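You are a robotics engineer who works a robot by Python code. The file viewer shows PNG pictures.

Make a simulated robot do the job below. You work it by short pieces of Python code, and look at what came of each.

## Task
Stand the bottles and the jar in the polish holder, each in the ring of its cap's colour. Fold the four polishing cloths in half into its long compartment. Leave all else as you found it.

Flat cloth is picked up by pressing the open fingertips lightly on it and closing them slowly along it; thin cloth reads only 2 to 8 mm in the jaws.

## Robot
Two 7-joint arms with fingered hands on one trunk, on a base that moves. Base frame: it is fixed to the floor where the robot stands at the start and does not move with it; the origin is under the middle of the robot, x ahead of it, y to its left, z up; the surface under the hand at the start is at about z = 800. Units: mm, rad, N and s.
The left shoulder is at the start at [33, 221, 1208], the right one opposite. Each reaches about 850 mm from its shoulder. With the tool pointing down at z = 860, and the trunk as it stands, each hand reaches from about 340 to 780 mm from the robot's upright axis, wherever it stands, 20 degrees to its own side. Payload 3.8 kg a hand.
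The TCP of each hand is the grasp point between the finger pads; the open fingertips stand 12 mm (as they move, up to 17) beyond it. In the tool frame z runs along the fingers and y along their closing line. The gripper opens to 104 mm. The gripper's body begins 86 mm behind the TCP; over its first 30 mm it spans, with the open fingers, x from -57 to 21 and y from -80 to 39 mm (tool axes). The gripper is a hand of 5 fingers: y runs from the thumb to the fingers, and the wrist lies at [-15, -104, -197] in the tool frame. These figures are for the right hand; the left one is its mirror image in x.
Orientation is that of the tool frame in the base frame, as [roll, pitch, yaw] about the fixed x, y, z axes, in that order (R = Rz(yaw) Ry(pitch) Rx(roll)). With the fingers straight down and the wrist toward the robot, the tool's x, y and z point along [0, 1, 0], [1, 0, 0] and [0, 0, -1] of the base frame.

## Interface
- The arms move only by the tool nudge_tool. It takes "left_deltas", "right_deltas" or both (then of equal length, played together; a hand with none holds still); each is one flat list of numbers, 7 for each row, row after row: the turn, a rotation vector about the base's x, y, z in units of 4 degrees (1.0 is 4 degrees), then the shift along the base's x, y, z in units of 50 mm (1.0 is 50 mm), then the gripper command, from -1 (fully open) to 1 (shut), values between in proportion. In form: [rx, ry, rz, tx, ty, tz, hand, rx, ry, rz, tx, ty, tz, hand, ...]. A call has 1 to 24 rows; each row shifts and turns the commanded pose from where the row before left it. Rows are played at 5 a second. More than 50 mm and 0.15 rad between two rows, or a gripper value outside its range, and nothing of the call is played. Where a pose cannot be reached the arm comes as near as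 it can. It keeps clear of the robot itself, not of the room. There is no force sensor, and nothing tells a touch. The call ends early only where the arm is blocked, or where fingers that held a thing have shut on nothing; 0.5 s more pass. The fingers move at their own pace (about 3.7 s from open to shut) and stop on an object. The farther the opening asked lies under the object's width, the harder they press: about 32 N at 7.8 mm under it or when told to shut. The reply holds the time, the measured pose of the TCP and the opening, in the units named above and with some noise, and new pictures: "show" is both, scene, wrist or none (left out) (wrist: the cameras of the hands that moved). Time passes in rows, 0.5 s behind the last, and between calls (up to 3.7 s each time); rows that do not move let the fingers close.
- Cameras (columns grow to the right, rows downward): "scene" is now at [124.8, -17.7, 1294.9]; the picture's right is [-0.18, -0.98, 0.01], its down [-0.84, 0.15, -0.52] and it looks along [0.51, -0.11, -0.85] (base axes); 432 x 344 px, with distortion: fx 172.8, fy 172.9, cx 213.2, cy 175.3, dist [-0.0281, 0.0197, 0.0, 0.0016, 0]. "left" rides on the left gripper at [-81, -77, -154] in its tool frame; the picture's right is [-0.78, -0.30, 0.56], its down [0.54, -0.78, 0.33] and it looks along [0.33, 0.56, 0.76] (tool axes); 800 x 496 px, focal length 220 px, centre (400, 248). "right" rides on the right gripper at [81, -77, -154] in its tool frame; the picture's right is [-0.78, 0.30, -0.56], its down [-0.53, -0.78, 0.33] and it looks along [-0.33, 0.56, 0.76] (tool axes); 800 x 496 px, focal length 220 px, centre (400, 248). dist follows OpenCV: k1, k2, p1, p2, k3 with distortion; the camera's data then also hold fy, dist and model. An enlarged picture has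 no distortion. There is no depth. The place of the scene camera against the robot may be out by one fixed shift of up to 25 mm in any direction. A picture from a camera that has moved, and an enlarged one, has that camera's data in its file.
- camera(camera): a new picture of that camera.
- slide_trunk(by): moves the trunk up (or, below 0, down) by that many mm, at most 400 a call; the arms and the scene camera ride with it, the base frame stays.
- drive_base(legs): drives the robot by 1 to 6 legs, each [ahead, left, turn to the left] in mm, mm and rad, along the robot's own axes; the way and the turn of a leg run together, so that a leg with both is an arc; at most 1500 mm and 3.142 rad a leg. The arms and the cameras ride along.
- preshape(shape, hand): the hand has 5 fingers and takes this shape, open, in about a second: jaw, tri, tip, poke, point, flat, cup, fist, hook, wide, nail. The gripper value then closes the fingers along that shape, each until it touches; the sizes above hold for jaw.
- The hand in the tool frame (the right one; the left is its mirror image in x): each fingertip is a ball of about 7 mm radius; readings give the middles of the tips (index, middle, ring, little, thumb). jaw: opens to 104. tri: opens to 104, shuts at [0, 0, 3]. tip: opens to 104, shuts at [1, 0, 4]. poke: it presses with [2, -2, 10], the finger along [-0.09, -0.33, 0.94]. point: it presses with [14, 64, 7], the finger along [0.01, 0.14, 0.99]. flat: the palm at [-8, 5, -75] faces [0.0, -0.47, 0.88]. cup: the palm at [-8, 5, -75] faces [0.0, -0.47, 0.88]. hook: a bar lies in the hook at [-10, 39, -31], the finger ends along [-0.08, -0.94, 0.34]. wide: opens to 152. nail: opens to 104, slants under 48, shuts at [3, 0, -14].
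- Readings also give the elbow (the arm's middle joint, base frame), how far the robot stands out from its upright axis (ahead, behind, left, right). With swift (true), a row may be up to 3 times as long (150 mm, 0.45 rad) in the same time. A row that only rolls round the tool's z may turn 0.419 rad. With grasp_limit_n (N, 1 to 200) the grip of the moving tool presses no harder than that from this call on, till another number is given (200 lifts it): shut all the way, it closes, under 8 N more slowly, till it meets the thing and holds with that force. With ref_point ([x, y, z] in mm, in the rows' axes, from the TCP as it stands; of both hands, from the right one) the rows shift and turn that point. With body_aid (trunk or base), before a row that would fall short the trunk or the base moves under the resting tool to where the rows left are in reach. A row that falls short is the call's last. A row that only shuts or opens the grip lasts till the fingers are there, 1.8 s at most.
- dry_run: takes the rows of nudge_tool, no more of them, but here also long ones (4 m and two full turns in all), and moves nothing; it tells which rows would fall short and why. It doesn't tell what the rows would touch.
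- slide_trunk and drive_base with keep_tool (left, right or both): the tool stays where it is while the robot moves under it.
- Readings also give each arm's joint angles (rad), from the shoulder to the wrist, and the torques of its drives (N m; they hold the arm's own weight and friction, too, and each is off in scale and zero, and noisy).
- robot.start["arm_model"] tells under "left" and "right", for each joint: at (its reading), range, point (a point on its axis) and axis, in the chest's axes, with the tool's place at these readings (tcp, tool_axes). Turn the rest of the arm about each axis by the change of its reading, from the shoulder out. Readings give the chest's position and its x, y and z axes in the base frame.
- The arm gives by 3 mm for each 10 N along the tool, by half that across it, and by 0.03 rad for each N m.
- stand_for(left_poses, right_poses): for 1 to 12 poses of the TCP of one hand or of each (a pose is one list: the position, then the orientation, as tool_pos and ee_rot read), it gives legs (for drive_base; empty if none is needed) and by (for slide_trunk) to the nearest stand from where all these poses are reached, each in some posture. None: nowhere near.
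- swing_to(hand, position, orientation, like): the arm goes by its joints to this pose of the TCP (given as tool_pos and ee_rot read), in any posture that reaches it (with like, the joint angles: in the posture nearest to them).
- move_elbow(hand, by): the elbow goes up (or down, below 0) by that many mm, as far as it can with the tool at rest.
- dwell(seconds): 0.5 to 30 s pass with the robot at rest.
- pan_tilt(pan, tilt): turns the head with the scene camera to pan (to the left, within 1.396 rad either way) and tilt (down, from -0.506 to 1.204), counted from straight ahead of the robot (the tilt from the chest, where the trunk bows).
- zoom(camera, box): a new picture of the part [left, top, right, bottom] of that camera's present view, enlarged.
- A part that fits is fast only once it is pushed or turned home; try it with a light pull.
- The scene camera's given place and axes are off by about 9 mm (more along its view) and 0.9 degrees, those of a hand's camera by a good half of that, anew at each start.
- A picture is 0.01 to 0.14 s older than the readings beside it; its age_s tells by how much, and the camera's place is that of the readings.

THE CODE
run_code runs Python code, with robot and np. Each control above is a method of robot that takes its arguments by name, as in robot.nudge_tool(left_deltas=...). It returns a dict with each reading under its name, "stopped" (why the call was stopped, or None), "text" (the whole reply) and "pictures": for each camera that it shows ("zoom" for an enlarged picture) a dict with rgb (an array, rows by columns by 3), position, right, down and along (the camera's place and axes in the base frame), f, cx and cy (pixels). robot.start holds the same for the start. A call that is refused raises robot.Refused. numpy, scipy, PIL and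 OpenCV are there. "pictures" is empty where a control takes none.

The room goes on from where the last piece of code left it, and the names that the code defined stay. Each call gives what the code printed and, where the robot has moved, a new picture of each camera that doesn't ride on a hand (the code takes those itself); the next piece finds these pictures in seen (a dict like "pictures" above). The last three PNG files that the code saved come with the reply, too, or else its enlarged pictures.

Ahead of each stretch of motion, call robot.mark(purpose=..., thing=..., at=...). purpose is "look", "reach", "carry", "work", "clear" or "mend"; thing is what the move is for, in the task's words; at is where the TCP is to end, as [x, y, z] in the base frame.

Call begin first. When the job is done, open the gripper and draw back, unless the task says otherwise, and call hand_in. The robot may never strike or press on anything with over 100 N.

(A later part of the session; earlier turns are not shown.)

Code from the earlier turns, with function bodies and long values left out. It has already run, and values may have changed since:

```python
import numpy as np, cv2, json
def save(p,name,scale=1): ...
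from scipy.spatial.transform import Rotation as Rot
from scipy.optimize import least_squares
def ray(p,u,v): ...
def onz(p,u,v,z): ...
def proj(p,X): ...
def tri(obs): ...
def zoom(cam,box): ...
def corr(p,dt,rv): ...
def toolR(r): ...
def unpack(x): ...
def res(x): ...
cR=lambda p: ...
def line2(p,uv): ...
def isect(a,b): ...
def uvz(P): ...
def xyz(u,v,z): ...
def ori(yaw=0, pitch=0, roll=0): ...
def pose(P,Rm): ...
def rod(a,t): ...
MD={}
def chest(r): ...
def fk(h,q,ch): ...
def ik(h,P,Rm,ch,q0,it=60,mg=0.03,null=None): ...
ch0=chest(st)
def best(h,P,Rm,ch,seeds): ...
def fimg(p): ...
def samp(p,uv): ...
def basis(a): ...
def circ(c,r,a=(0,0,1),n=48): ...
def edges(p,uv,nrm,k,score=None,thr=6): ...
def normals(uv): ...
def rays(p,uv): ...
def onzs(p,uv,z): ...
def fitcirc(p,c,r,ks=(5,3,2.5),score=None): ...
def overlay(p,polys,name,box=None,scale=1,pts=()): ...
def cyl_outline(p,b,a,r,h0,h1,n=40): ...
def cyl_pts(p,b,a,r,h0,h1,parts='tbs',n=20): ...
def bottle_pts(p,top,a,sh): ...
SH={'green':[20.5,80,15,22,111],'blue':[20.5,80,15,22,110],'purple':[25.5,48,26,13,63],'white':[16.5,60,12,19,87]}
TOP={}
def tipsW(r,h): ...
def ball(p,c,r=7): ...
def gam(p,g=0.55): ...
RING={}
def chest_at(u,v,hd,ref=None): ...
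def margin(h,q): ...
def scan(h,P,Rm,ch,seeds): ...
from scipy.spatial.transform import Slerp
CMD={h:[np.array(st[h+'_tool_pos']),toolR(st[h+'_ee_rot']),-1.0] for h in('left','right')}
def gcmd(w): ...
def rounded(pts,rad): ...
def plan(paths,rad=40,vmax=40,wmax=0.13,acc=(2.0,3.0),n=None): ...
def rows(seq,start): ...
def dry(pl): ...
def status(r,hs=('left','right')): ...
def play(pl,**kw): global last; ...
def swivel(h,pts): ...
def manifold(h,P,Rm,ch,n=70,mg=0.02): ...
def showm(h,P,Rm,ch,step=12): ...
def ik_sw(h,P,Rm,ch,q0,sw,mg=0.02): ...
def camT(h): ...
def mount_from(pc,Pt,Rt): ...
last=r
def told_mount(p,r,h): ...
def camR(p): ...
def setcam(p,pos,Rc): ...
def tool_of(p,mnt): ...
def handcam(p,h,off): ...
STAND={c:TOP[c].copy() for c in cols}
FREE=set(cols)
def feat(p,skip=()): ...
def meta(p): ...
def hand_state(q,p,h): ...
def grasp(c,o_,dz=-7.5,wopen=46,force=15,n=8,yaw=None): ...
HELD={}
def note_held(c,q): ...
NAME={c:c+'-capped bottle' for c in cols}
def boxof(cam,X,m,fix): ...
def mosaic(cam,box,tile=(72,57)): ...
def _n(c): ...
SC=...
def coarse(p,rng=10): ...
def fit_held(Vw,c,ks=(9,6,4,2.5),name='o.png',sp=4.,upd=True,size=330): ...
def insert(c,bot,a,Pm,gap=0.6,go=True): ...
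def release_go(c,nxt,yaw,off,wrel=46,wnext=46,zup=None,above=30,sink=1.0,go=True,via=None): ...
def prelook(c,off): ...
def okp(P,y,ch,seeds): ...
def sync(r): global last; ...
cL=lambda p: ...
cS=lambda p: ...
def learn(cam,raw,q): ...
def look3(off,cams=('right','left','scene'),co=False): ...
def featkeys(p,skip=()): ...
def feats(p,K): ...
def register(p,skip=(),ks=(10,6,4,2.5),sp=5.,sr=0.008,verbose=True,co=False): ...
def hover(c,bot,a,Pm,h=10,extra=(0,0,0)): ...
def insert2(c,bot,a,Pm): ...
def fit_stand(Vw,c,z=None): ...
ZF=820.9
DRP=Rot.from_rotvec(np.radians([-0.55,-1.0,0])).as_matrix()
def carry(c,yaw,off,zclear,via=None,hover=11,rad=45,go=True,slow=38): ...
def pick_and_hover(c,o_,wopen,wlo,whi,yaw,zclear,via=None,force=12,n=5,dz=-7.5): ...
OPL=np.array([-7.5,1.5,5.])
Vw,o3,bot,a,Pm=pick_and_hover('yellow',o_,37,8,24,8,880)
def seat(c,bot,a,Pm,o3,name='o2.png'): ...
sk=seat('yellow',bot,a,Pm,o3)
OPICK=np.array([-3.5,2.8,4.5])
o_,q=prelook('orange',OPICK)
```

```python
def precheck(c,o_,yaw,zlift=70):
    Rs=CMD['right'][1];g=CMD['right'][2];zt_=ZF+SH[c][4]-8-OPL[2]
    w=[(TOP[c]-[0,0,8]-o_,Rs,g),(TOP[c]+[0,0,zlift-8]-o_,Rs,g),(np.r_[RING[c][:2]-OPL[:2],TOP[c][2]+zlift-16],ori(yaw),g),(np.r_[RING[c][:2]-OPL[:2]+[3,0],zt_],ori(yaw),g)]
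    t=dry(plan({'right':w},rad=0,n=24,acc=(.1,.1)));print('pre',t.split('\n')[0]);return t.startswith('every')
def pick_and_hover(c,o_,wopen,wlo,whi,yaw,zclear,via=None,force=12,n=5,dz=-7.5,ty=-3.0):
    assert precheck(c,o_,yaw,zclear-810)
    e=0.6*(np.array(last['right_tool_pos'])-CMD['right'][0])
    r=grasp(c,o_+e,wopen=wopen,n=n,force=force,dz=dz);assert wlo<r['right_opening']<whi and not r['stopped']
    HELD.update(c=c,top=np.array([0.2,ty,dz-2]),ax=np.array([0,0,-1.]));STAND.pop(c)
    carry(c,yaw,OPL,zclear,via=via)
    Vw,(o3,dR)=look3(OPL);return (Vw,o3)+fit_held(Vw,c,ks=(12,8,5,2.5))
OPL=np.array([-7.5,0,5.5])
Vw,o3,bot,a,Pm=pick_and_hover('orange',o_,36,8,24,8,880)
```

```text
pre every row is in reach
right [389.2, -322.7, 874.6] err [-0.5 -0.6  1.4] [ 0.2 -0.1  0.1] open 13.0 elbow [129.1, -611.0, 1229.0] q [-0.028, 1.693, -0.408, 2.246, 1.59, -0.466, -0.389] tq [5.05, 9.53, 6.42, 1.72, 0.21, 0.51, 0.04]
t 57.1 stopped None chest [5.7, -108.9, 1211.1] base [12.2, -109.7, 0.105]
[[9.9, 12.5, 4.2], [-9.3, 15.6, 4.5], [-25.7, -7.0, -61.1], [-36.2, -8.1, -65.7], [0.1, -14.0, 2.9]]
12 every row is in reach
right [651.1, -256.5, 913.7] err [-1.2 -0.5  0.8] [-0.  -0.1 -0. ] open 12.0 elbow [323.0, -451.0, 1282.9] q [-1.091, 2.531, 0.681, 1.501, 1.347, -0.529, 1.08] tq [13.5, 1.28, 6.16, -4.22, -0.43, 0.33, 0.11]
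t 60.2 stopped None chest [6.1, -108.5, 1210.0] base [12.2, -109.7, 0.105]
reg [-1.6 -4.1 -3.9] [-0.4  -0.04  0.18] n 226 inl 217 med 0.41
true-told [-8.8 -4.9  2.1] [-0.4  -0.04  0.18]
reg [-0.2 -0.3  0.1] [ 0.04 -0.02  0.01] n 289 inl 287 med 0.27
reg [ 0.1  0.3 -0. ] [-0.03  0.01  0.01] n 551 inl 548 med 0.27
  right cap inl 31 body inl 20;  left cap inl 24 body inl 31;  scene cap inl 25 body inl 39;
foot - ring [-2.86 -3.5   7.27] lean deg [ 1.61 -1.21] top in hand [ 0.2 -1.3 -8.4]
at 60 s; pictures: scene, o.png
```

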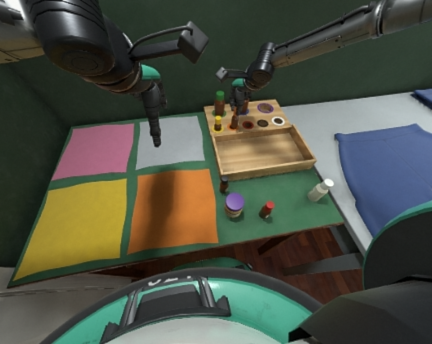

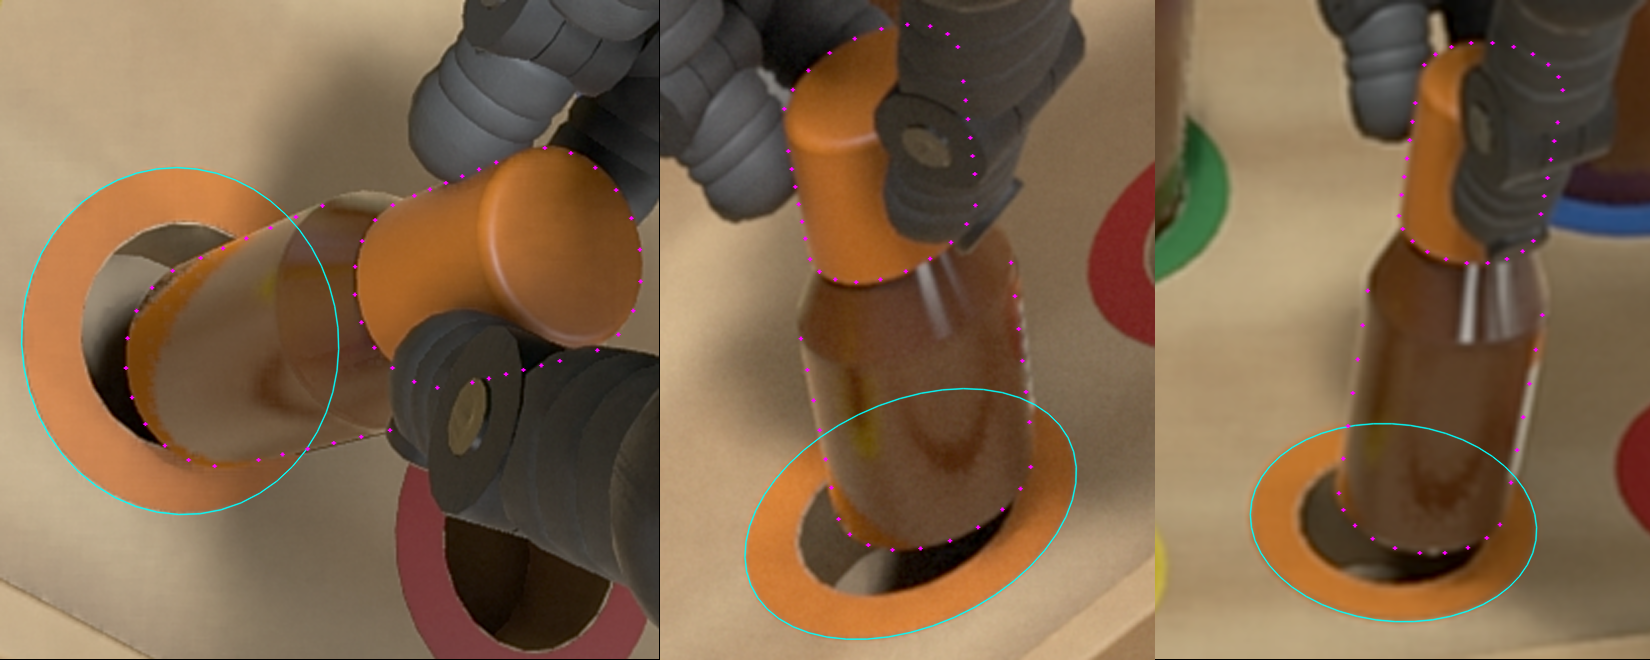

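```python
sk=seat('orange',bot,a,Pm,o3)
for y in(85,95,105):
    print(y);release_go('orange','red',y,OPICK,wrel=36,wnext=36,sink=sk if sk>0.8 else 0,above=30,zup=CMD['right'][0][2]+52,go=False)
```

```text
every row is in reach [0.3 4.6 0.1]
right [651.5, -251.7, 886.1] err [-1.1 -0.3  1.1] [0.  0.  0.1] open 12.4 elbow [331.1, -441.1, 1269.9] q [-1.148, 2.566, 0.668, 1.489, 1.187, -0.508, 1.236] tq [13.52, 1.07, 6.15, -4.7, -0.44, 0.07, 0.11]
t 62.5 stopped None chest [6.2, -108.6, 1210.0] base [12.2, -109.7, 0.105]
reg [-0.1  0.2  0.3] [-0.37 -0.04  0.17] n 213 inl 202 med 0.4
true-told [-8.6 -5.3  3. ] [-0.37 -0.04  0.17]
reg [0.6 0.3 0.2] [-0.03  0.08 -0.02] n 268 inl 266 med 0.3
reg [-0.2  0.   0.1] [-0.01 -0.    0.01] n 543 inl 535 med 0.25
  right cap inl 30 body inl 21;  left cap inl 17 body inl 19;  scene cap inl 20 body inl 19;
foot - ring [ -1.16   0.45 -18.81] lean deg [ 0.23 -0.64] top in hand [ 0.4 -1.7 -9.1]
85
15 every row is in reach
95
16 every row is in reach
105
17 every row is in reach
at 62 s; pictures: scene, o2.png
```

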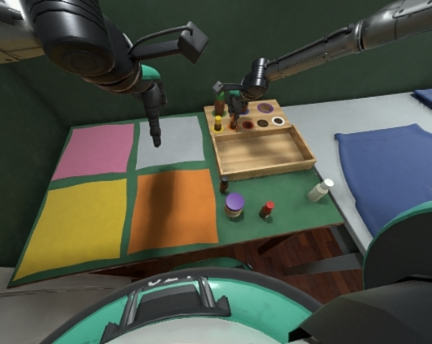

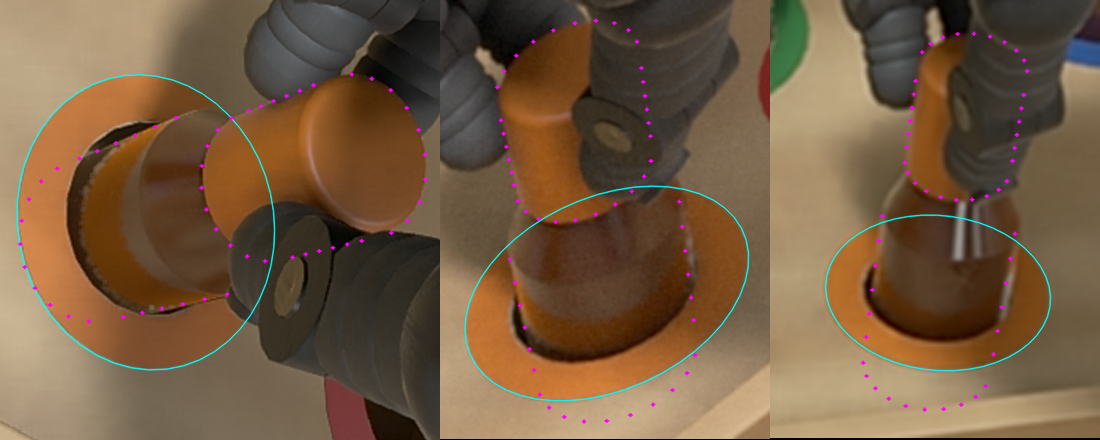

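```python
def cycle(nxt,yaw,pyaw=8,zl=70,zup=52):
    P0,Rs,_=CMD['right'];g=gcmd(36);T_=TOP[nxt]-OPICK;Rn=ori(yaw);Pr=np.r_[RING[nxt][:2]-OPL[:2],ZF+SH[nxt][4]-8-OPL[2]]
    seq=[(P0+[0,0,zup],Rs,g),(T_+[0,0,48],Rn,g),(T_+[0,0,30],Rn,g),(T_+[0,0,-8],Rn,g),(T_+[0,0,zl-8],Rn,g),(np.r_[Pr[:2],T_[2]+zl-14],ori(pyaw),g),(Pr+[0,0,32],ori(pyaw),g),(Pr+[3,3,0],ori(pyaw),g)]
    return dry({'right':seq}).split('\n')[0]
for y in(70,80,90,100,110):print(y,cycle('red',y))
```

```text
70 right hand would fall short: row 2, 3, 5 (row 2: joint 4 at its end (1 is at the shoulder); short by 28.0 mm and 0.087 rad; another posture of the arm reaches the last pose; with body_aid the robot looks for a place from which the rows are in reach)
80 every row is in reach
90 every row is in reach
100 every row is in reach
110 every row is in reach
at 62 s; pictures: scene
```

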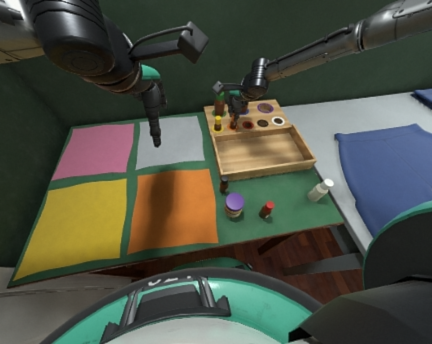

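```python
release_go('orange','red',98,OPICK,wrel=36,wnext=36,sink=1.5,above=30,zup=CMD['right'][0][2]+52)
o_,q=prelook('red',OPICK)
precheck('red',o_,8,70)
```

```text
16 every row is in reach
right [651.5, -251.9, 884.6] err [-1.1 -0.5  1.1] [0.  0.  0.1] open 34.4 elbow [330.8, -440.9, 1269.1] q [-1.152, 2.567, 0.668, 1.485, 1.183, -0.506, 1.237] tq [13.38, 1.44, 5.91, -4.73, -0.36, 0.11, 0.04]
t 64.3 stopped None chest [6.2, -108.6, 1210.0] base [12.2, -109.7, 0.105]
right [295.4, -303.4, 911.1] err [-1.2  0.5  0.7] [-0.  -0.2 -0.2] open 34.4 elbow [67.0, -610.0, 1138.9] q [-0.703, 1.279, 0.489, 2.388, 1.761, -1.157, -1.087] tq [3.63, 6.9, 5.41, 3.01, 0.76, 0.25, 0.1]
t 68.0 stopped None chest [6.1, -108.8, 1210.9] base [12.2, -109.7, 0.105]
reg [ 1.4 -1.9  0.3] [0.16 0.29 0.16] n 177 inl 174 med 0.21
true-told [-3.1  1.6  4.7] [0.16 0.29 0.16]
bottle residual [0. 0.]
pre every row is in reach
at 68 s; pictures: scene, o.png
```

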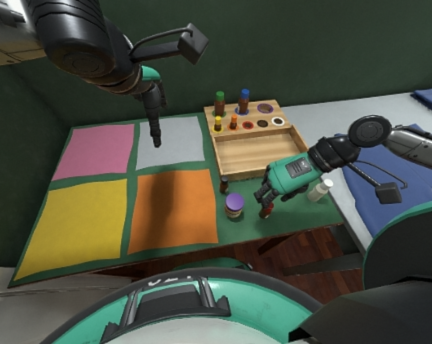

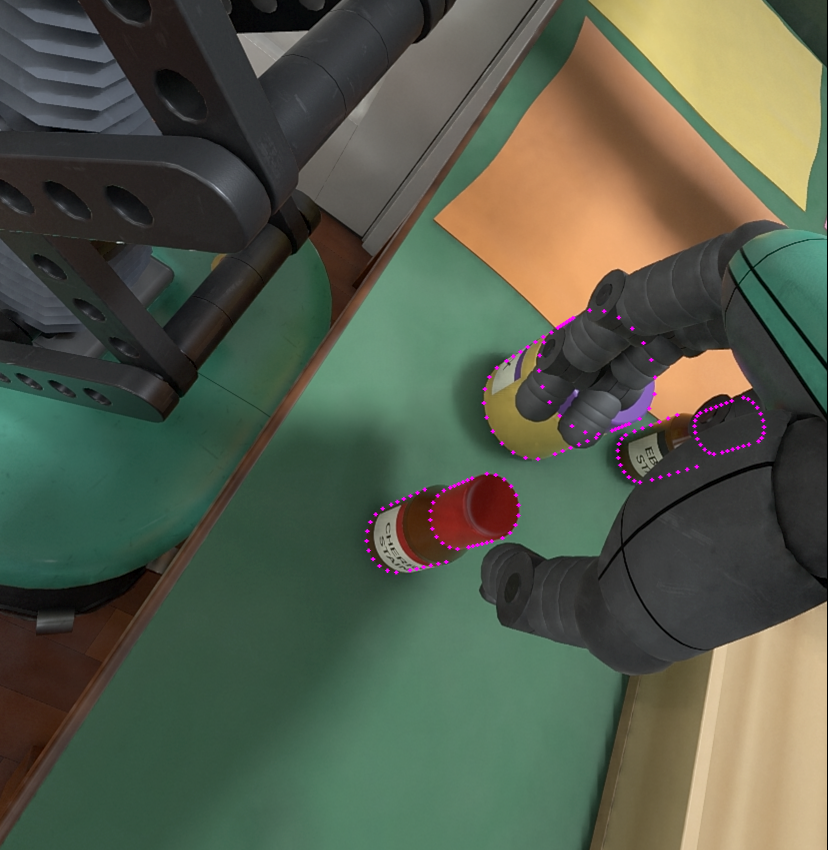

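```python
OPL=np.array([-8.2,-2.0,3.5])
Vw,o3,bot,a,Pm=pick_and_hover('red',o_,34,8,24,8,880,ty=-2.5)
```

```text
pre every row is in reach
right [295.7, -303.5, 873.9] err [-1.3  0.4  1.7] [-0.  -0.2 -0.2] open 11.8 elbow [82.0, -613.0, 1153.7] q [-0.738, 1.363, 0.379, 2.332, 1.744, -1.007, -1.148] tq [3.48, 6.9, 5.49, 3.94, 0.66, 0.19, 0.06]
t 71.1 stopped None chest [6.1, -108.9, 1210.5] base [12.2, -109.7, 0.105]
[[9.0, 12.2, 4.6], [-8.8, 15.1, 3.7], [-24.8, -7.3, -59.8], [-36.3, -8.9, -65.8], [0.8, -13.8, 2.7]]
17 every row is in reach
right [658.0, -314.6, 916.9] err [-1.   0.3  2. ] [-0.1  0.1 -0.1] open 12.4 elbow [310.0, -470.0, 1290.1] q [-1.031, 2.464, 0.572, 1.47, 1.511, -0.44, 0.876] tq [12.74, 3.53, 6.03, -4.93, -0.32, 0.39, 0.09]
t 75.0 stopped None chest [6.0, -108.8, 1210.5] base [12.3, -109.7, 0.105]
reg [-1.2 -0.6 -1.6] [-0.42  0.02  0.14] n 243 inl 223 med 0.44
true-told [-9.3 -3.5  2.4] [-0.42  0.02  0.14]
reg [-0.3  0.  -0.5] [-0.   -0.07 -0.02] n 293 inl 289 med 0.32
reg [0.1 0.  0.4] [-0.    0.03 -0.  ] n 471 inl 468 med 0.28
  right cap inl 24 body inl 25;  left cap inl 19 body inl 30;  scene cap inl 24 body inl 40;
foot - ring [-1.45 -2.2  10.73] lean deg [0.41 0.16] top in hand [-0.6 -1.6 -8.2]
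at 75 s; pictures: scene, o.png
```

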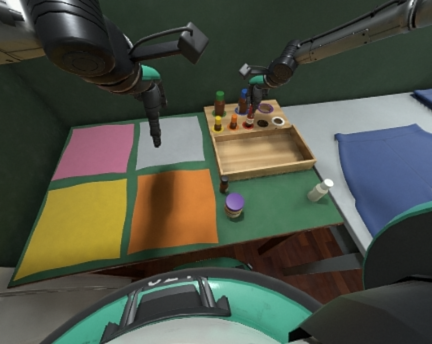

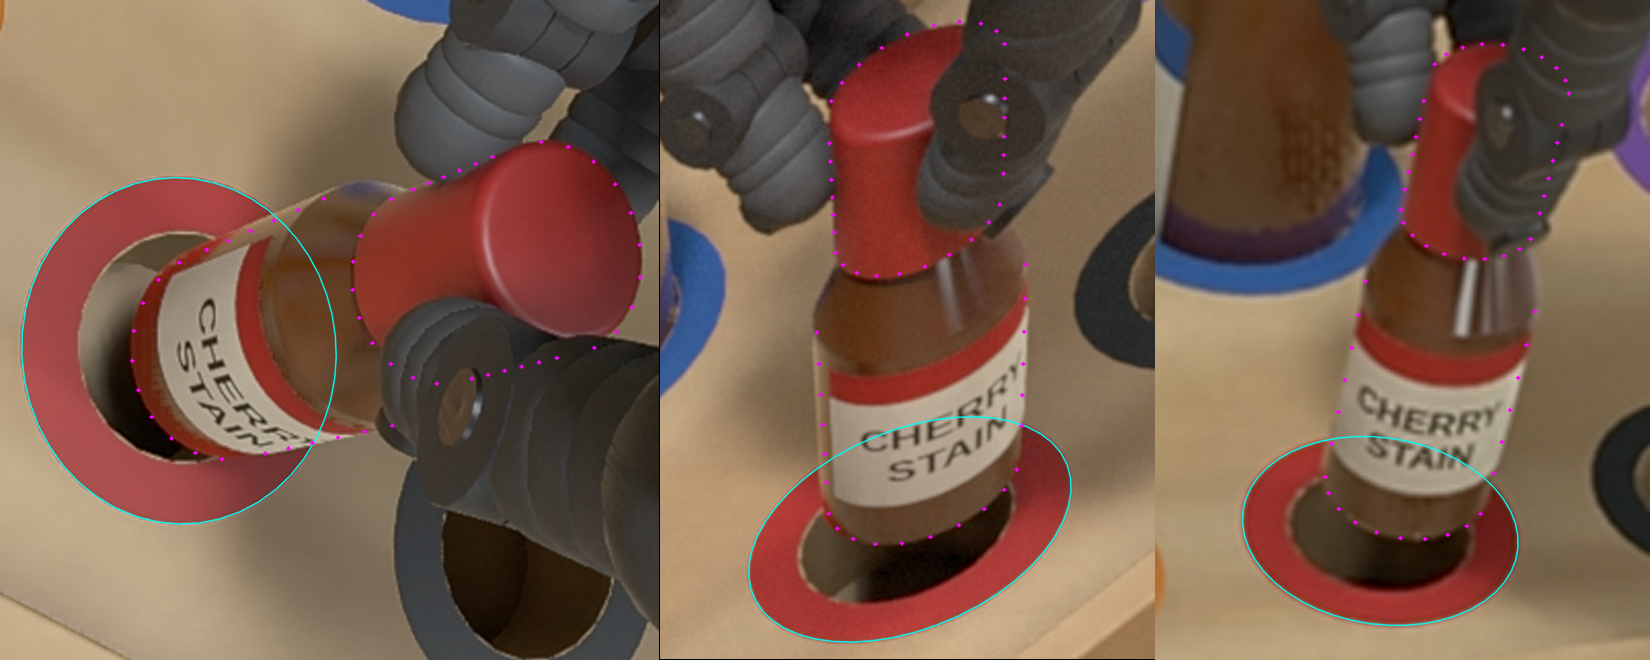

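```python
def seat(c,bot,a,Pm,o3,name='o2.png'):
    r=insert(c,bot,a,Pm,gap=0.0);assert r and not r['stopped']
    Vw,(o4,dR)=look3(o3);b2,a2,_=fit_held(Vw,c,upd=False,ks=(7,4,2.5),size=220,name=name)
    d=b2-RING[c];assert d[2]<-18 and np.hypot(*d[:2])<2.5 and a2[2]>0.997
    return max(0,b2[2]-ZF-0.6)
def pick_and_hover(c,o_,wopen,wlo,whi,yaw,zclear,via=None,force=12,n=5,dz=-7.5,ty=-2.0):
    assert precheck(c,o_,yaw,zclear-810)
    e=np.array(last['right_tool_pos'])-CMD['right'][0]
    r=grasp(c,o_+e,wopen=wopen,n=n,force=force,dz=dz);assert wlo<r['right_opening']<whi and not r['stopped']
    HELD.update(c=c,top=np.array([0.,ty,dz-1.5]),ax=np.array([0,0,-1.]));STAND.pop(c)
    carry(c,yaw,OPL,zclear,via=via)
    Vw,(o3,dR)=look3(OPL);return (Vw,o3)+fit_held(Vw,c,ks=(12,8,5,2.5))
sk=seat('red',bot,a,Pm,o3);print(sk)
for y in(55,65,75,85):print(y,cycle('black',y,zup=56))
```

```text
every row is in reach [1. 2. 0.]
right [659.0, -312.3, 884.6] err [-0.9  0.6  1.8] [-0.3 -0.  -0.1] open 12.4 elbow [320.0, -461.0, 1275.8] q [-1.105, 2.499, 0.555, 1.435, 1.41, -0.38, 0.99] tq [12.85, 2.86, 5.41, -4.89, -0.3, 0.21, 0.09]
t 77.2 stopped None chest [6.0, -108.7, 1210.5] base [12.2, -109.7, 0.105]
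reg [-0.1  0.5  0.2] [-0.39  0.04  0.12] n 241 inl 212 med 0.54
true-told [-9.4 -3.9  3. ] [-0.39  0.04  0.12]
reg [-0.1 -0.2  0.2] [0.02 0.01 0.02] n 281 inl 277 med 0.27
reg [0.3 0.4 0.2] [-0.03  0.03 -0.02] n 443 inl 438 med 0.3
  right cap inl 31 body inl 16;  left cap inl 23 body inl 2;  scene cap inl 26 body inl 15;
foot - ring [ -0.98  -0.45 -21.92] lean deg [ 1.49 -0.19] top in hand [-1.4 -0.6 -7.3]
0
55 every row is in reach
65 every row is in reach
75 every row is in reach
85 every row is in reach
at 77 s; pictures: scene, o2.png
```

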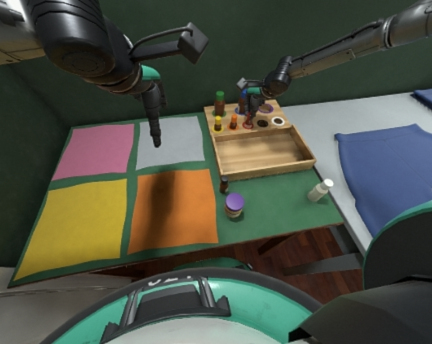

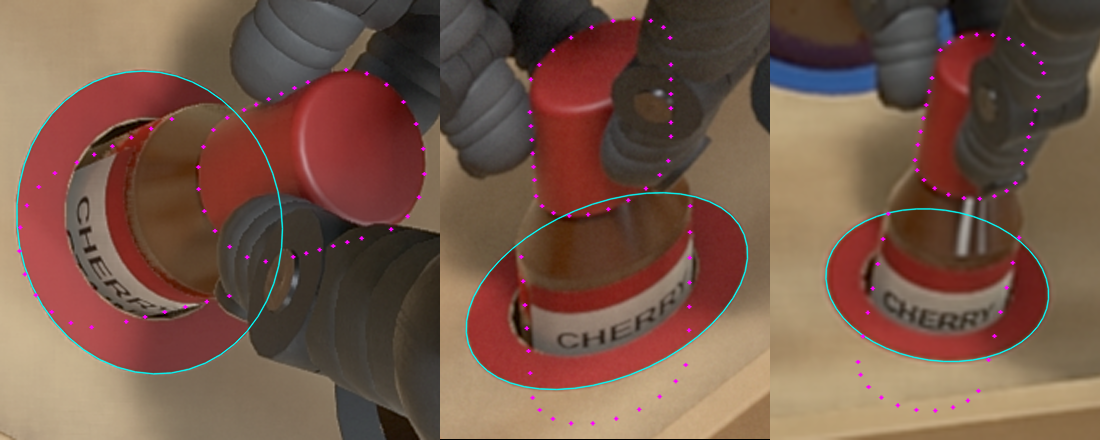

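```python
OPICK=np.array([-4.,1.5,4.])
release_go('red','black',68,OPICK,wrel=36,wnext=36,sink=0,above=30,zup=CMD['right'][0][2]+56)
o_,q=prelook('black',OPICK)
precheck('black',o_,8,70)
```

```text
12 every row is in reach
right [659.2, -312.5, 884.4] err [-0.7  0.4  1.6] [-0.3 -0.  -0.1] open 36.8 elbow [320.0, -461.0, 1275.8] q [-1.105, 2.499, 0.555, 1.435, 1.408, -0.379, 0.99] tq [12.74, 2.56, 5.5, -4.69, -0.24, 0.24, 0.1]
t 78.6 stopped None chest [6.2, -108.8, 1210.5] base [12.2, -109.7, 0.105]
right [386.3, -191.9, 912.6] err [-1.1  0.7  1.9] [ 0.2 -0.1 -0.1] open 36.8 elbow [249.0, -531.9, 1309.1] q [-0.771, 2.215, 0.435, 2.3, 1.414, -0.272, 0.183] tq [8.04, 3.81, 5.57, -0.37, -0.09, 0.55, 0.08]
t 81.4 stopped None chest [6.2, -108.8, 1210.4] base [12.2, -109.7, 0.105]
reg [-1.3 -3.7 -0.5] [-0.13 -0.04 -0.21] n 159 inl 158 med 0.35
true-told [-5.  -2.9  3.4] [-0.13 -0.04 -0.21]
bottle residual [0.07 0.06]
pre every row is in reach
at 81 s; pictures: scene, o.png
```

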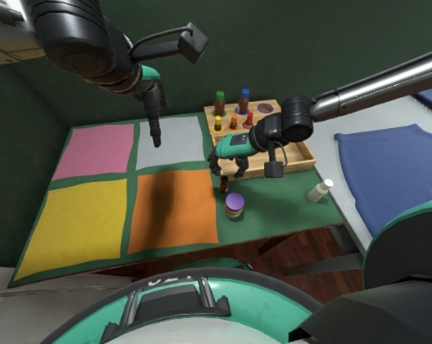

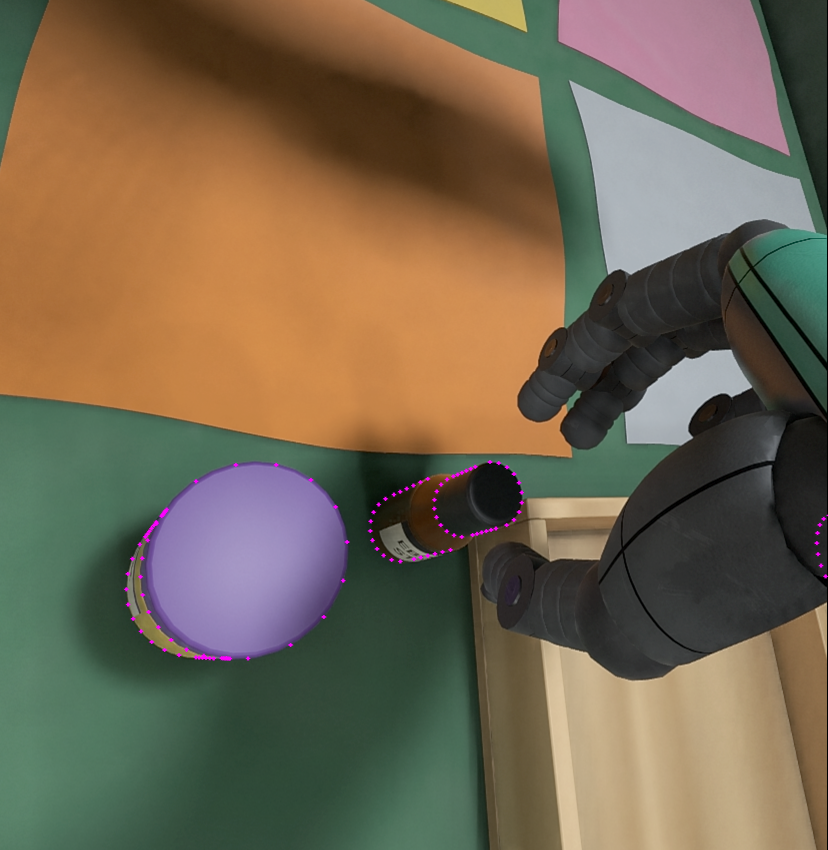

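```python
OPL=np.array([-9.6,-3.0,3.5])
Vw,o3,bot,a,Pm=pick_and_hover('black',o_,36,8,24,8,886,via=[560,-345])
```

```text
pre every row is in reach
right [388.1, -189.6, 873.2] err [-1.2  0.2  1.2] [ 0.3 -0.  -0.2] open 14.0 elbow [266.0, -531.1, 1277.0] q [-0.972, 2.208, 0.52, 2.239, 1.159, -0.265, 0.351] tq [8.78, 2.47, 5.89, 0.93, -0.01, 0.47, 0.03]
t 84.5 stopped None chest [6.1, -108.8, 1210.5] base [12.2, -109.7, 0.105]
[[9.8, 12.3, 3.7], [-9.9, 13.2, 4.6], [-24.7, -7.3, -61.5], [-36.5, -8.0, -66.3], [-0.3, -16.1, 2.4]]
15 every row is in reach
right [665.2, -373.8, 917.0] err [-1.   0.8  1.6] [-0.1 -0.2  0.1] open 14.4 elbow [299.9, -483.1, 1292.8] q [-0.997, 2.421, 0.459, 1.4, 1.789, -0.353, 0.56] tq [12.81, 4.45, 5.41, -5.42, -0.2, 0.5, 0.05]
t 88.0 stopped None chest [6.0, -108.7, 1211.3] base [12.2, -109.7, 0.105]
reg [ 0.8  2.2 -0.2] [-0.55  0.3   0.05] n 262 inl 246 med 0.44
true-told [-9.5 -2.2  3.5] [-0.55  0.3   0.05]
reg [-0.3 -0.3 -0.2] [ 0.02 -0.04  0.03] n 284 inl 282 med 0.28
reg [-0.2 -0.4 -0.5] [ 0.03 -0.04  0.02] n 381 inl 377 med 0.28
  right cap inl 35 body inl 21;  left cap inl 34 body inl 25;  scene cap inl 40 body inl 38;
foot - ring [-1.31  2.5  10.94] lean deg [ 0.41 -0.43] top in hand [ 0.1 -1.9 -7.6]
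at 88 s; pictures: scene, o.png
```

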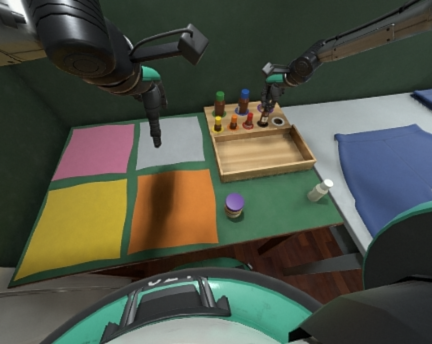

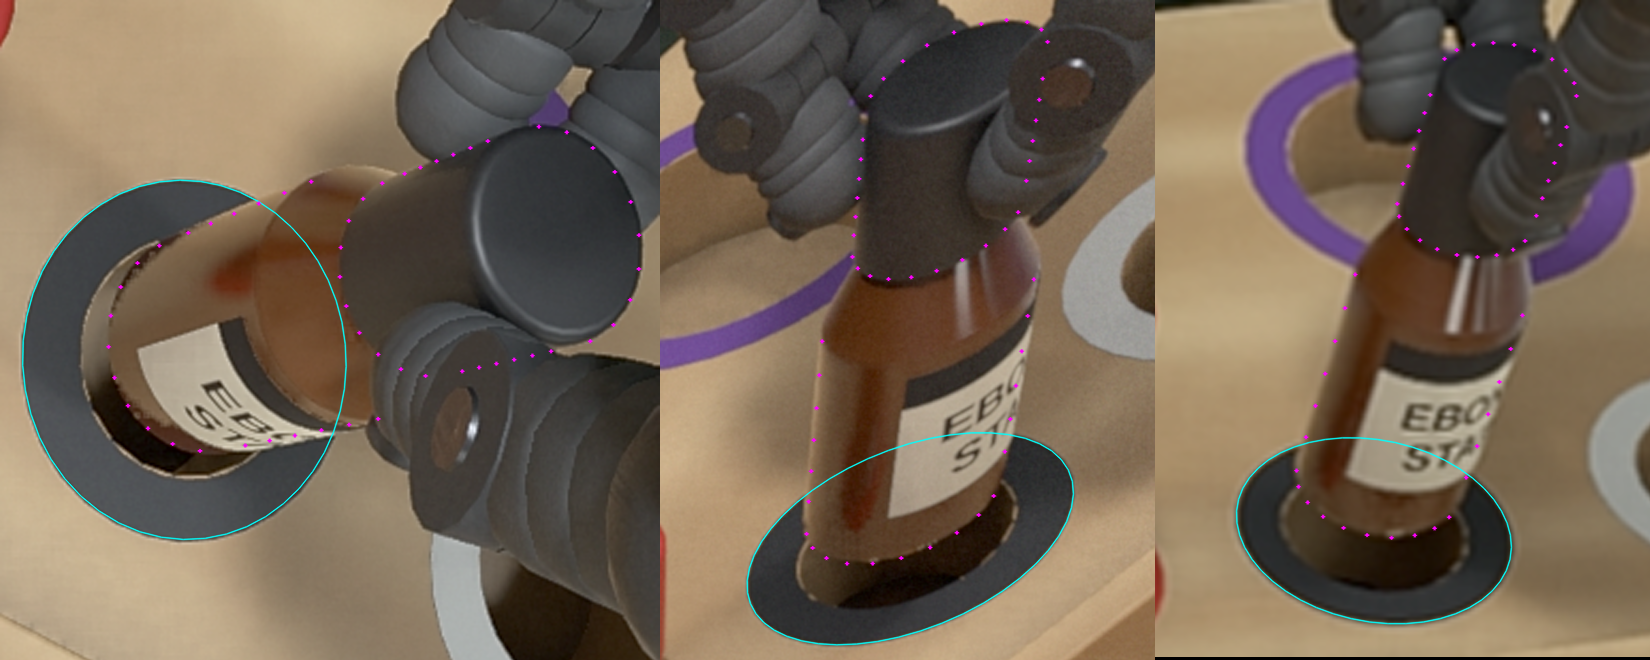

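```python
sk=seat('black',bot,a,Pm,o3);print(sk)
for y in(80,90,100,110):print(y,cycle('purple',y,pyaw=-5,zl=95,zup=56))
```

```text
every row is in reach [ 0.8 -2.   0. ]
right [666.1, -376.2, 884.6] err [-1.   0.4  1.5] [-0.3 -0.2  0.1] open 14.4 elbow [310.9, -474.0, 1279.9] q [-1.068, 2.461, 0.428, 1.365, 1.733, -0.276, 0.635] tq [12.91, 4.08, 5.08, -6.16, -0.19, 0.43, 0.11]
t 90.1 stopped None chest [6.0, -108.9, 1211.2] base [12.2, -109.7, 0.105]
reg [0.7 0.9 0.4] [-0.51  0.41  0.03] n 250 inl 222 med 0.48
true-told [-9.9 -2.6  3.9] [-0.51  0.41  0.03]
reg [-0.   0.3 -0.1] [-0.02 -0.02 -0.03] n 280 inl 279 med 0.29
reg [0.  0.  0.2] [-0.    0.01  0.01] n 365 inl 360 med 0.28
  right cap inl 42 body inl 19;  left cap inl 37 body inl 6;  scene cap inl 37 body inl 16;
foot - ring [ -0.84   0.27 -21.7 ] lean deg [ 1.24 -1.51] top in hand [-0.8 -0.9 -6.6]
0
80 right hand would fall short: row 6, 7, 8 (row 6: joint 1, 2 at its end (1 is at the shoulder); short by 17.0 mm and 0.052 rad; another posture of the arm reaches the last pose; with body_aid the robot looks for a place from which the rows are in reach)
90 right hand would fall short: row 6, 7, 8 (row 6: joint 1, 2 at its end (1 is at the shoulder); short by 16.0 mm and 0.052 rad; another posture of the arm reaches the last pose; with body_aid the robot looks for a place from which the rows are in reach)
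100 right hand would fall short: row 6, 7, 8 (row 6: joint 1, 2 at its end (1 is at the shoulder); short by 16.0 mm and 0.052 rad; another posture of the arm reaches the last pose; with body_aid the robot looks for a place from which the rows are in reach)
110 right hand would fall short: row 6, 7, 8 (row 6: joint 1, 2 at its end (1 is at the shoulder); short by 17.0 mm and 0.07 rad; another posture of the arm reaches the last pose; with body_aid the robot looks for a place from which the rows are in reach)
at 90 s; pictures: scene, o2.png
```

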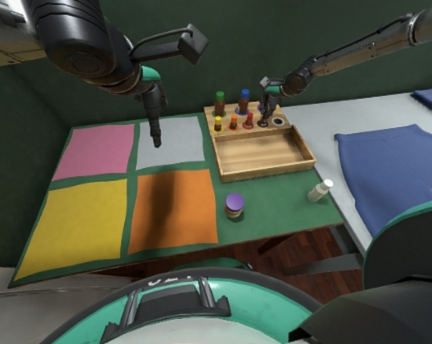

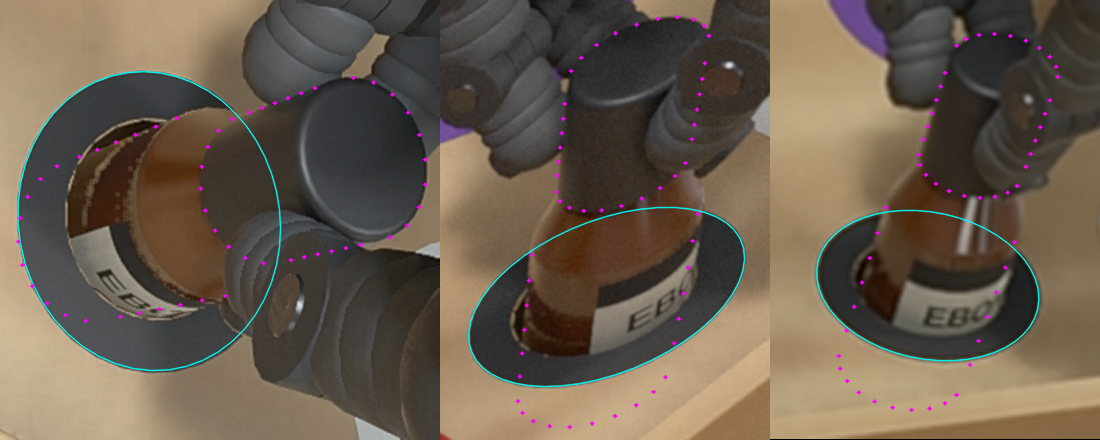

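```python
def follow(h,q,wps,ch,lam=1e-3,step=8,kn=0.0,qref=None,log=None):
    q=np.array(q,float);m=MD[h];lo,hi=m['rng'][:,0],m['rng'][:,1];p,Rr,_,_=fk(h,q,ch);worst=0
    for P,Rm in wps:
        n=int(max(np.linalg.norm(P-p)/step,Rot.from_matrix(Rm@Rr.T).magnitude()/0.03,1))+1;sl=Slerp([0,1],Rot.from_matrix([Rr,Rm]))
        for t in np.linspace(0,1,n+1)[1:]:
            q,ep,er,pts=ik(h,p+(P-p)*t,sl(t).as_matrix(),ch,q,it=12,mg=0.0);worst=max(worst,ep+100*er)
            if log is not None: log.append((q.copy(),pts))
        p,Rr=P,Rm
    return q,worst,pts
ch1=chest(last);A=np.array
tests=[(ch0,[-0.808,0.785,0.834,2.283,1.473,-1.201,-0.672],[(A([295,-369,1010.]),ori(40)),(A([400,-305,1010.]),ori(29)),(A([722,-216,998.]),ori(0)),(A([730,-213,954.]),ori(0))],[1.227,0.278,-0.653,0.787,0.567,-1.127,0.244]),
(ch0,[1.258,0.195,-0.648,0.565,0.576,-1.005,0.178],[(A([738,-210,963.]),ori(0)),(A([388,-397,965.]),ori(15)),(A([388,-397,947.]),ori(15))],[-0.436,0.927,0.637,2.171,1.178,-1.239,-0.098]),
(ch1,[1.134,0.408,-0.646,0.853,0.613,-1.11,0.291],[(A([749,-310,963.]),ori(0)),(A([397,-462,940.]),ori(72)),(A([397,-462,921.]),ori(72))],[-0.403,1.012,0.578,1.934,1.693,-1.457,-1.093]),
(ch1,[-0.398,0.976,0.469,1.878,1.637,-1.379,-1.173],[(A([396,-462,941.]),ori(72)),(A([640,-202,939.]),ori(8)),(A([643,-198,915.]),ori(8))],[0.873,0.475,-0.691,1.503,0.508,-1.328,0.552]),
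(ch1,[0.852,0.445,-0.721,1.429,0.468,-1.267,0.55],[(A([646,-195,931.]),ori(8)),(A([388,-323,929.]),ori(58)),(A([388,-323,911.]),ori(58))],[0.073,1.833,-0.445,2.302,1.766,-0.438,-0.442]),
(ch1,[-1.152,2.567,0.668,1.485,1.183,-0.506,1.237],[(A([651,-252,937.]),ori(8)),(A([296,-303,929.]),ori(98)),(A([296,-303,911.]),ori(98))],[-0.703,1.279,0.489,2.388,1.761,-1.157,-1.087]),
(ch1,[-0.738,1.363,0.379,2.332,1.744,-1.007,-1.148],[(A([296,-303,941.]),ori(98)),(A([652,-315,939.]),ori(8)),(A([658,-315,916.]),ori(8))],[-1.031,2.464,0.572,1.47,1.511,-0.44,0.876])]
for ch,q0,w,qe in tests:
    q_,wr,pts=follow('right',q0,w,ch);print(q_.round(2),qe,round(wr,1))
for y in(90,110):
    print(y);showm('right',TOP['purple']+[0,0,25]-OPICK,ori(y),ch1)
```

```text
[-1.15  2.57  0.83  1.23  1.55 -0.56  0.8 ] [1.227, 0.278, -0.653, 0.787, 0.567, -1.127, 0.244] 55.5
[-0.44  0.93  0.63  2.17  1.17 -1.24 -0.09] [-0.436, 0.927, 0.637, 2.171, 1.178, -1.239, -0.098] 0.1
[-0.44  1.05  0.58  1.93  1.72 -1.42 -1.1 ] [-0.403, 1.012, 0.578, 1.934, 1.693, -1.457, -1.093] 0.1
[ 0.85  0.46 -0.67  1.51  0.47 -1.33  0.55] [0.873, 0.475, -0.691, 1.503, 0.508, -1.328, 0.552] 0.1
[ 0.07  1.83 -0.44  2.3   1.75 -0.45 -0.42] [0.073, 1.833, -0.445, 2.302, 1.766, -0.438, -0.442] 0.1
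[-0.74  1.31  0.52  2.38  1.78 -1.13 -1.09] [-0.703, 1.279, 0.489, 2.388, 1.761, -1.157, -1.087] 0.0
[-1.03  2.47  0.55  1.49  1.45 -0.42  0.94] [-1.031, 2.464, 0.572, 1.47, 1.511, -0.44, 0.876] 0.0
90
    -148 [-0.61  2.55  0.1   2.37  0.66  0.2   0.73] [ 263. -466. 1377.]
    -148 [-0.61  2.55  0.1   2.37 -2.49 -0.2  -2.41] [ 263. -466. 1377.]
    -135 [-0.65  2.33  0.18  2.37 -0.51  0.18  1.81] [ 249. -513. 1342.]
    -116 [-0.81  2.02  0.41  2.37  1.86 -0.42 -0.71] [ 220. -567. 1273.]
    -108 [ 2.16  1.23 -2.55  2.37 -1.4   0.54  2.49] [ 207. -581. 1242.]
    -103 [ 1.99  1.3  -2.35  2.37  1.68 -0.61 -0.63] [ 198. -588. 1221.]
    -94 [ 1.38  1.37 -1.72  2.37 -1.55  0.76  2.53] [ 180. -595. 1181.]
    -85 [ 0.68  1.34 -1.    2.37  1.52 -0.89 -0.62] [ 163. -594. 1142.]
    -83 [ 0.56  1.32 -0.87  2.37 -1.64  0.93  2.52] [ 159. -593. 1133.]
    -69 [ 0.16  1.14 -0.43  2.37 -1.73  1.13  2.5 ] [ 134. -579. 1077.]
    -69 [ 0.16  1.13 -0.42  2.37  1.41 -1.13 -0.65] [ 134. -578. 1076.]
    -57 [ 0.03  0.94 -0.25  2.37 -1.82  1.31  2.45] [ 112. -552. 1029.]
    -52 [-0.01  0.85 -0.2   2.37  1.28 -1.39 -0.71] [ 104. -538. 1010.]
    -39 [-0.05  0.65 -0.11  2.37  1.18 -1.57 -0.77] [  86. -497.  972.]
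    -25 [-0.07  0.41 -0.04  2.37  1.05 -1.77 -0.87] [  70. -440.  938.]
    -13 [-0.07  0.21  0.02  2.37 -2.22  1.92  2.17] [  61. -386.  921.]
    -10 [-0.07  0.16  0.03  2.37  0.89 -1.95 -1.01] [  59. -372.  919.]
110
    -145 [-0.68  2.55  0.19  2.25  0.04  0.42  1.09] [ 275. -463. 1365.]
    -131 [-0.76  2.32  0.32  2.25 -0.51  0.47  1.56] [ 262. -511. 1326.]
    -113 [ 2.14  1.09 -2.51  2.25  2.14 -0.66 -1.2 ] [ 239. -559. 1258.]
    -109 [-1.09  2.    0.73  2.25 -1.07  0.71  1.98] [ 233. -565. 1243.]
    -100 [ 1.74  1.23 -2.06  2.25  1.93 -0.83 -1.08] [ 219. -576. 1205.]
    -91 [ 1.28  1.27 -1.57  2.25 -1.33  0.96  2.11] [ 205. -581. 1167.]
    -84 [ 0.89  1.24 -1.16  2.25  1.73 -1.07 -1.  ] [ 192. -580. 1135.]
    -76 [ 0.59  1.17 -0.83  2.25 -1.49  1.19  2.15] [ 179. -575. 1102.]
    -69 [ 0.42  1.09 -0.63  2.25  1.59 -1.29 -0.98] [ 167. -566. 1073.]
    -64 [ 0.32  1.01 -0.52  2.25 -1.6   1.37  2.16] [ 159. -556. 1053.]
    -61 [ 0.28  0.97 -0.47  2.25 -1.63  1.41  2.16] [ 154. -551. 1042.]
    -56 [ 0.23  0.9  -0.39  2.25  1.48 -1.48 -0.99] [ 147. -540. 1025.]
    -42 [ 0.12  0.68 -0.24  2.25 -1.8   1.69  2.12] [ 127. -498.  979.]
    -30 [ 0.08  0.5  -0.14  2.25  1.23 -1.85 -1.07] [ 113. -456.  950.]
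at 90 s; pictures: none, as the robot has not moved
```

```python
P0,Rs,_=CMD['right'];qn=np.array(last['right_joint angles'])
qa,_,_=follow('right',qn,[(P0+[-15,0,70],Rs)],ch1)
for y,sw in[(90,-70),(95,-80),(100,-70)]:
    Pj=TOP['purple']+[0,0,55]-OPICK
    q1,e=ik_sw('right',Pj,ori(y),ch1,[0.16,1.13,-0.42,2.37,1.41,-1.13,-0.65],sw);print(y,q1.round(2),round(e,2))
    for t in np.linspace(0,1,7):
        p,Rr,pts,_=fk('right',qa+(q1-qa)*t,ch1);print('   ',p.round(0),'tool z',Rr[:,2].round(2),'cam',(p+Rr@camT('right')).round(0),'elbow',pts[3].round(0))
    Pr=np.r_[RING['purple'][:2]+[12,0],872]
    for py in(0,-10):
        q2,w,_=follow('right',q1,[(Pj-[0,0,60],ori(y)),(Pj+[0,0,25],ori(y)),(Pr+[0,0,75],ori(py)),(Pr,ori(py))],ch1);print('  end',py,q2.round(2),round(w,1))
Pw=TOP['white']+[0,0,30]-OPICK
for y in(25,45,70,90):
    q1,w,_=follow('right',qa,[(Pw+[0,0,18],ori(y)),(Pw,ori(y))],ch1);Pr=np.r_[RING['white'][:2]+[9,0],898]
    q2,w2,_=follow('right',q1,[(Pw-[0,0,38],ori(y)),(Pw+[0,0,32],ori(y)),(Pr+[0,0,60],ori(5)),(Pr,ori(5))],ch1);print('white',y,q1.round(2),round(w,1),q2.round(2),round(w2,1))
```

```text
90 [ 0.22  1.16 -0.39  2.41  1.47 -1.17 -0.6 ] 0.0
    [ 652. -377.  953.] tool z [-0.01  0.   -1.  ] cam [ 566. -307. 1108.] elbow [ 282. -496. 1316.]
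    [ 586. -449.  942.] tool z [-0.11 -0.1  -0.99] cam [ 511. -369. 1098.] elbow [ 233. -543. 1314.]
    [ 514. -470.  919.] tool z [-0.2  -0.14 -0.97] cam [ 448. -395. 1081.] elbow [ 186. -580. 1292.]
    [ 450. -443.  895.] tool z [-0.26 -0.14 -0.96] cam [ 385. -389. 1065.] elbow [ 149. -603. 1251.]
    [ 399. -380.  883.] tool z [-0.25 -0.12 -0.96] cam [ 329. -360. 1059.] elbow [ 128. -612. 1198.]
    [ 358. -297.  892.] tool z [-0.16 -0.08 -0.98] cam [ 280. -324. 1064.] elbow [ 125. -605. 1141.]
    [ 320. -213.  924.] tool z [ 0. -0. -1.] cam [ 239. -290. 1078.] elbow [ 141. -582. 1088.]
  end 0 [ 1.17  0.44 -0.59  0.54  0.72 -0.89 -0.  ] 0.0
  end -10 [ 1.14  0.44 -0.61  0.61  0.56 -0.93  0.28] 0.0
95 [ 0.57  1.3  -0.77  2.38  1.61 -1.05 -0.69] 0.0
    [ 652. -377.  953.] tool z [-0.01  0.   -1.  ] cam [ 566. -307. 1108.] elbow [ 282. -496. 1316.]
    [ 591. -463.  956.] tool z [-0.08 -0.12 -0.99] cam [ 513. -378. 1108.] elbow [ 229. -541. 1325.]
    [ 520. -492.  937.] tool z [-0.17 -0.16 -0.97] cam [ 450. -412. 1095.] elbow [ 180. -577. 1309.]
    [ 458. -465.  910.] tool z [-0.22 -0.14 -0.96] cam [ 388. -407. 1077.] elbow [ 143. -601. 1272.]
    [ 410. -395.  893.] tool z [-0.22 -0.11 -0.97] cam [ 334. -376. 1066.] elbow [ 127. -612. 1223.]
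    [ 367. -303.  898.] tool z [-0.14 -0.07 -0.99] cam [ 287. -334. 1068.] elbow [ 134. -608. 1173.]
    [ 320. -213.  924.] tool z [ 0. -0. -1.] cam [ 246. -297. 1078.] elbow [ 163. -591. 1131.]
  end 0 [ 1.21  0.49 -0.82  0.54  0.9  -0.85  0.05] 0.0
  end -10 [ 1.19  0.49 -0.84  0.61  0.73 -0.89  0.35] 0.0
100 [ 0.36  1.15 -0.51  2.35  1.58 -1.23 -0.77] 0.0
    [ 652. -377.  953.] tool z [-0.01  0.   -1.  ] cam [ 566. -307. 1108.] elbow [ 282. -496. 1316.]
    [ 586. -460.  948.] tool z [-0.11 -0.11 -0.99] cam [ 512. -377. 1102.] elbow [ 230. -545. 1316.]
    [ 513. -486.  925.] tool z [-0.21 -0.15 -0.97] cam [ 448. -408. 1086.] elbow [ 181. -582. 1293.]
    [ 448. -457.  898.] tool z [-0.27 -0.15 -0.95] cam [ 386. -404. 1070.] elbow [ 145. -605. 1250.]
    [ 399. -389.  884.] tool z [-0.26 -0.13 -0.96] cam [ 331. -375. 1061.] elbow [ 127. -612. 1195.]
    [ 359. -301.  893.] tool z [-0.17 -0.09 -0.98] cam [ 287. -337. 1065.] elbow [ 132. -602. 1137.]
    [ 320. -213.  924.] tool z [ 0. -0. -1.] cam [ 253. -303. 1078.] elbow [ 157. -577. 1087.]
  end 0 [ 1.18  0.46 -0.65  0.54  0.76 -0.88  0.01] 0.0
  end -10 [ 1.15  0.45 -0.66  0.61  0.6  -0.92  0.3 ] 0.0
white 25 [ 0.72  2.22 -1.29  2.36  1.97 -0.23 -0.45] 0.1 [-1.1   2.3   0.54  1.27  1.86 -0.36  0.35] 0.1
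white 45 [ 0.84  2.14 -1.32  2.22  2.36 -0.5  -1.12] 0.0 [-1.08  2.33  0.48  1.27  1.93 -0.33  0.33] 0.0
white 70 [-0.66  0.89  0.83  2.06  1.71 -1.49 -1.12] 0.0 [-1.06  2.36  0.42  1.27  2.02 -0.3   0.28] 0.0
white 90 [-0.69  1.08  0.78  1.96  1.87 -1.55 -1.42] 0.0 [-1.06  2.36  0.43  1.27  2.   -0.31  0.29] 0.0
at 90 s; pictures: none, as the robot has not moved
```

```python
P0,Rs,_=CMD['right'];g=gcmd(36)
robot.mark(purpose='clear',thing=NAME['black'],at=list(map(float,P0+[-25,0,100])))
seq=[(P0,Rs,g)]+[(P0+d,Rs,gg) for d,gg in[([0,0,10],g),([0,0,32],g),([-6,0,60],gcmd(68)),([-17,0,86],gcmd(68)),([-25,0,100],gcmd(68))]]
print(dry({'right':seq}).split('\n')[0]);play({'right':seq})
STAND['black']=np.r_[RING['black'][:2],ZF+SH['black'][4]];FREE.discard('black')
qa=np.array(last['right_joint angles']);Pj=TOP['purple']+[0,0,72]-OPICK
q1,e=ik_sw('right',Pj,ori(92),ch1,[0.16,1.13,-0.42,2.37,1.41,-1.13,-0.65],-74)
zs=[fk('right',qa+(q1-qa)*t,ch1)[0][2] for t in np.linspace(0,1,15)];print(q1.round(2),e,min(zs));assert min(zs)>903 and e<0.1
robot.mark(purpose='reach',thing=NAME['purple'],at=list(map(float,TOP['purple']-[0,0,6]-OPICK)))
ps=pose(Pj,ori(92));r=robot.swing_to(hand='right',position=ps[:3],orientation=ps[3:],like=[float(x) for x in q1]);last=r
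CMD['right']=[Pj,ori(92),gcmd(68)];status(r)
o_,q=prelook('purple',OPICK)
precheck('purple',o_,-5,75)
```

```text
every row is in reach
right [640.7, -376.4, 984.6] err [-1.4  0.2  1.5] [-0.3 -0.3  0. ] open 67.0 elbow [264.1, -506.1, 1330.0] q [-0.754, 2.339, 0.408, 1.58, 1.731, -0.469, 0.599] tq [11.01, 5.24, 6.39, -5.95, -0.14, 0.34, 0.03]
t 92.8 stopped None chest [5.8, -108.8, 1211.2] base [12.2, -109.7, 0.105]
[ 0.36  1.23 -0.49  2.41  1.57 -1.14 -0.61] 1.9570196123338048e-13 909.850113114749
left [428.9, -42.4, 1058.8] err [-0.5  0.2  0.1] [0. 0. 0.] open 103.6 elbow [256.1, 292.1, 1208.1] q [1.628, 0.641, -1.398, 2.197, 1.002, -1.609, 1.4] tq [10.82, 0.33, 5.32, -2.15, -1.2, 0.29, 0.17]
right [318.9, -213.7, 941.5] err [-0.7 -0.5  0.3] [-0.1 -0.2 -0. ] open 67.0 elbow [152.0, -588.0, 1110.0] q [0.354, 1.232, -0.48, 2.417, 1.564, -1.145, -0.606] tq [5.89, 6.37, 5.74, 3.35, 0.51, 0.33, 0.13]
t 95.4 stopped None chest [5.8, -108.9, 1211.2] base [12.2, -109.7, 0.105]
reg [ 0.7 -1.8 -0.5] [ 0.29  0.07 -0.02] n 101 inl 101 med 0.26
true-told [-3.4  0.4  3.8] [ 0.29  0.07 -0.02]
bottle residual [-0.01  0.01]
pre every row is in reach
at 95 s; pictures: scene, o.png
```

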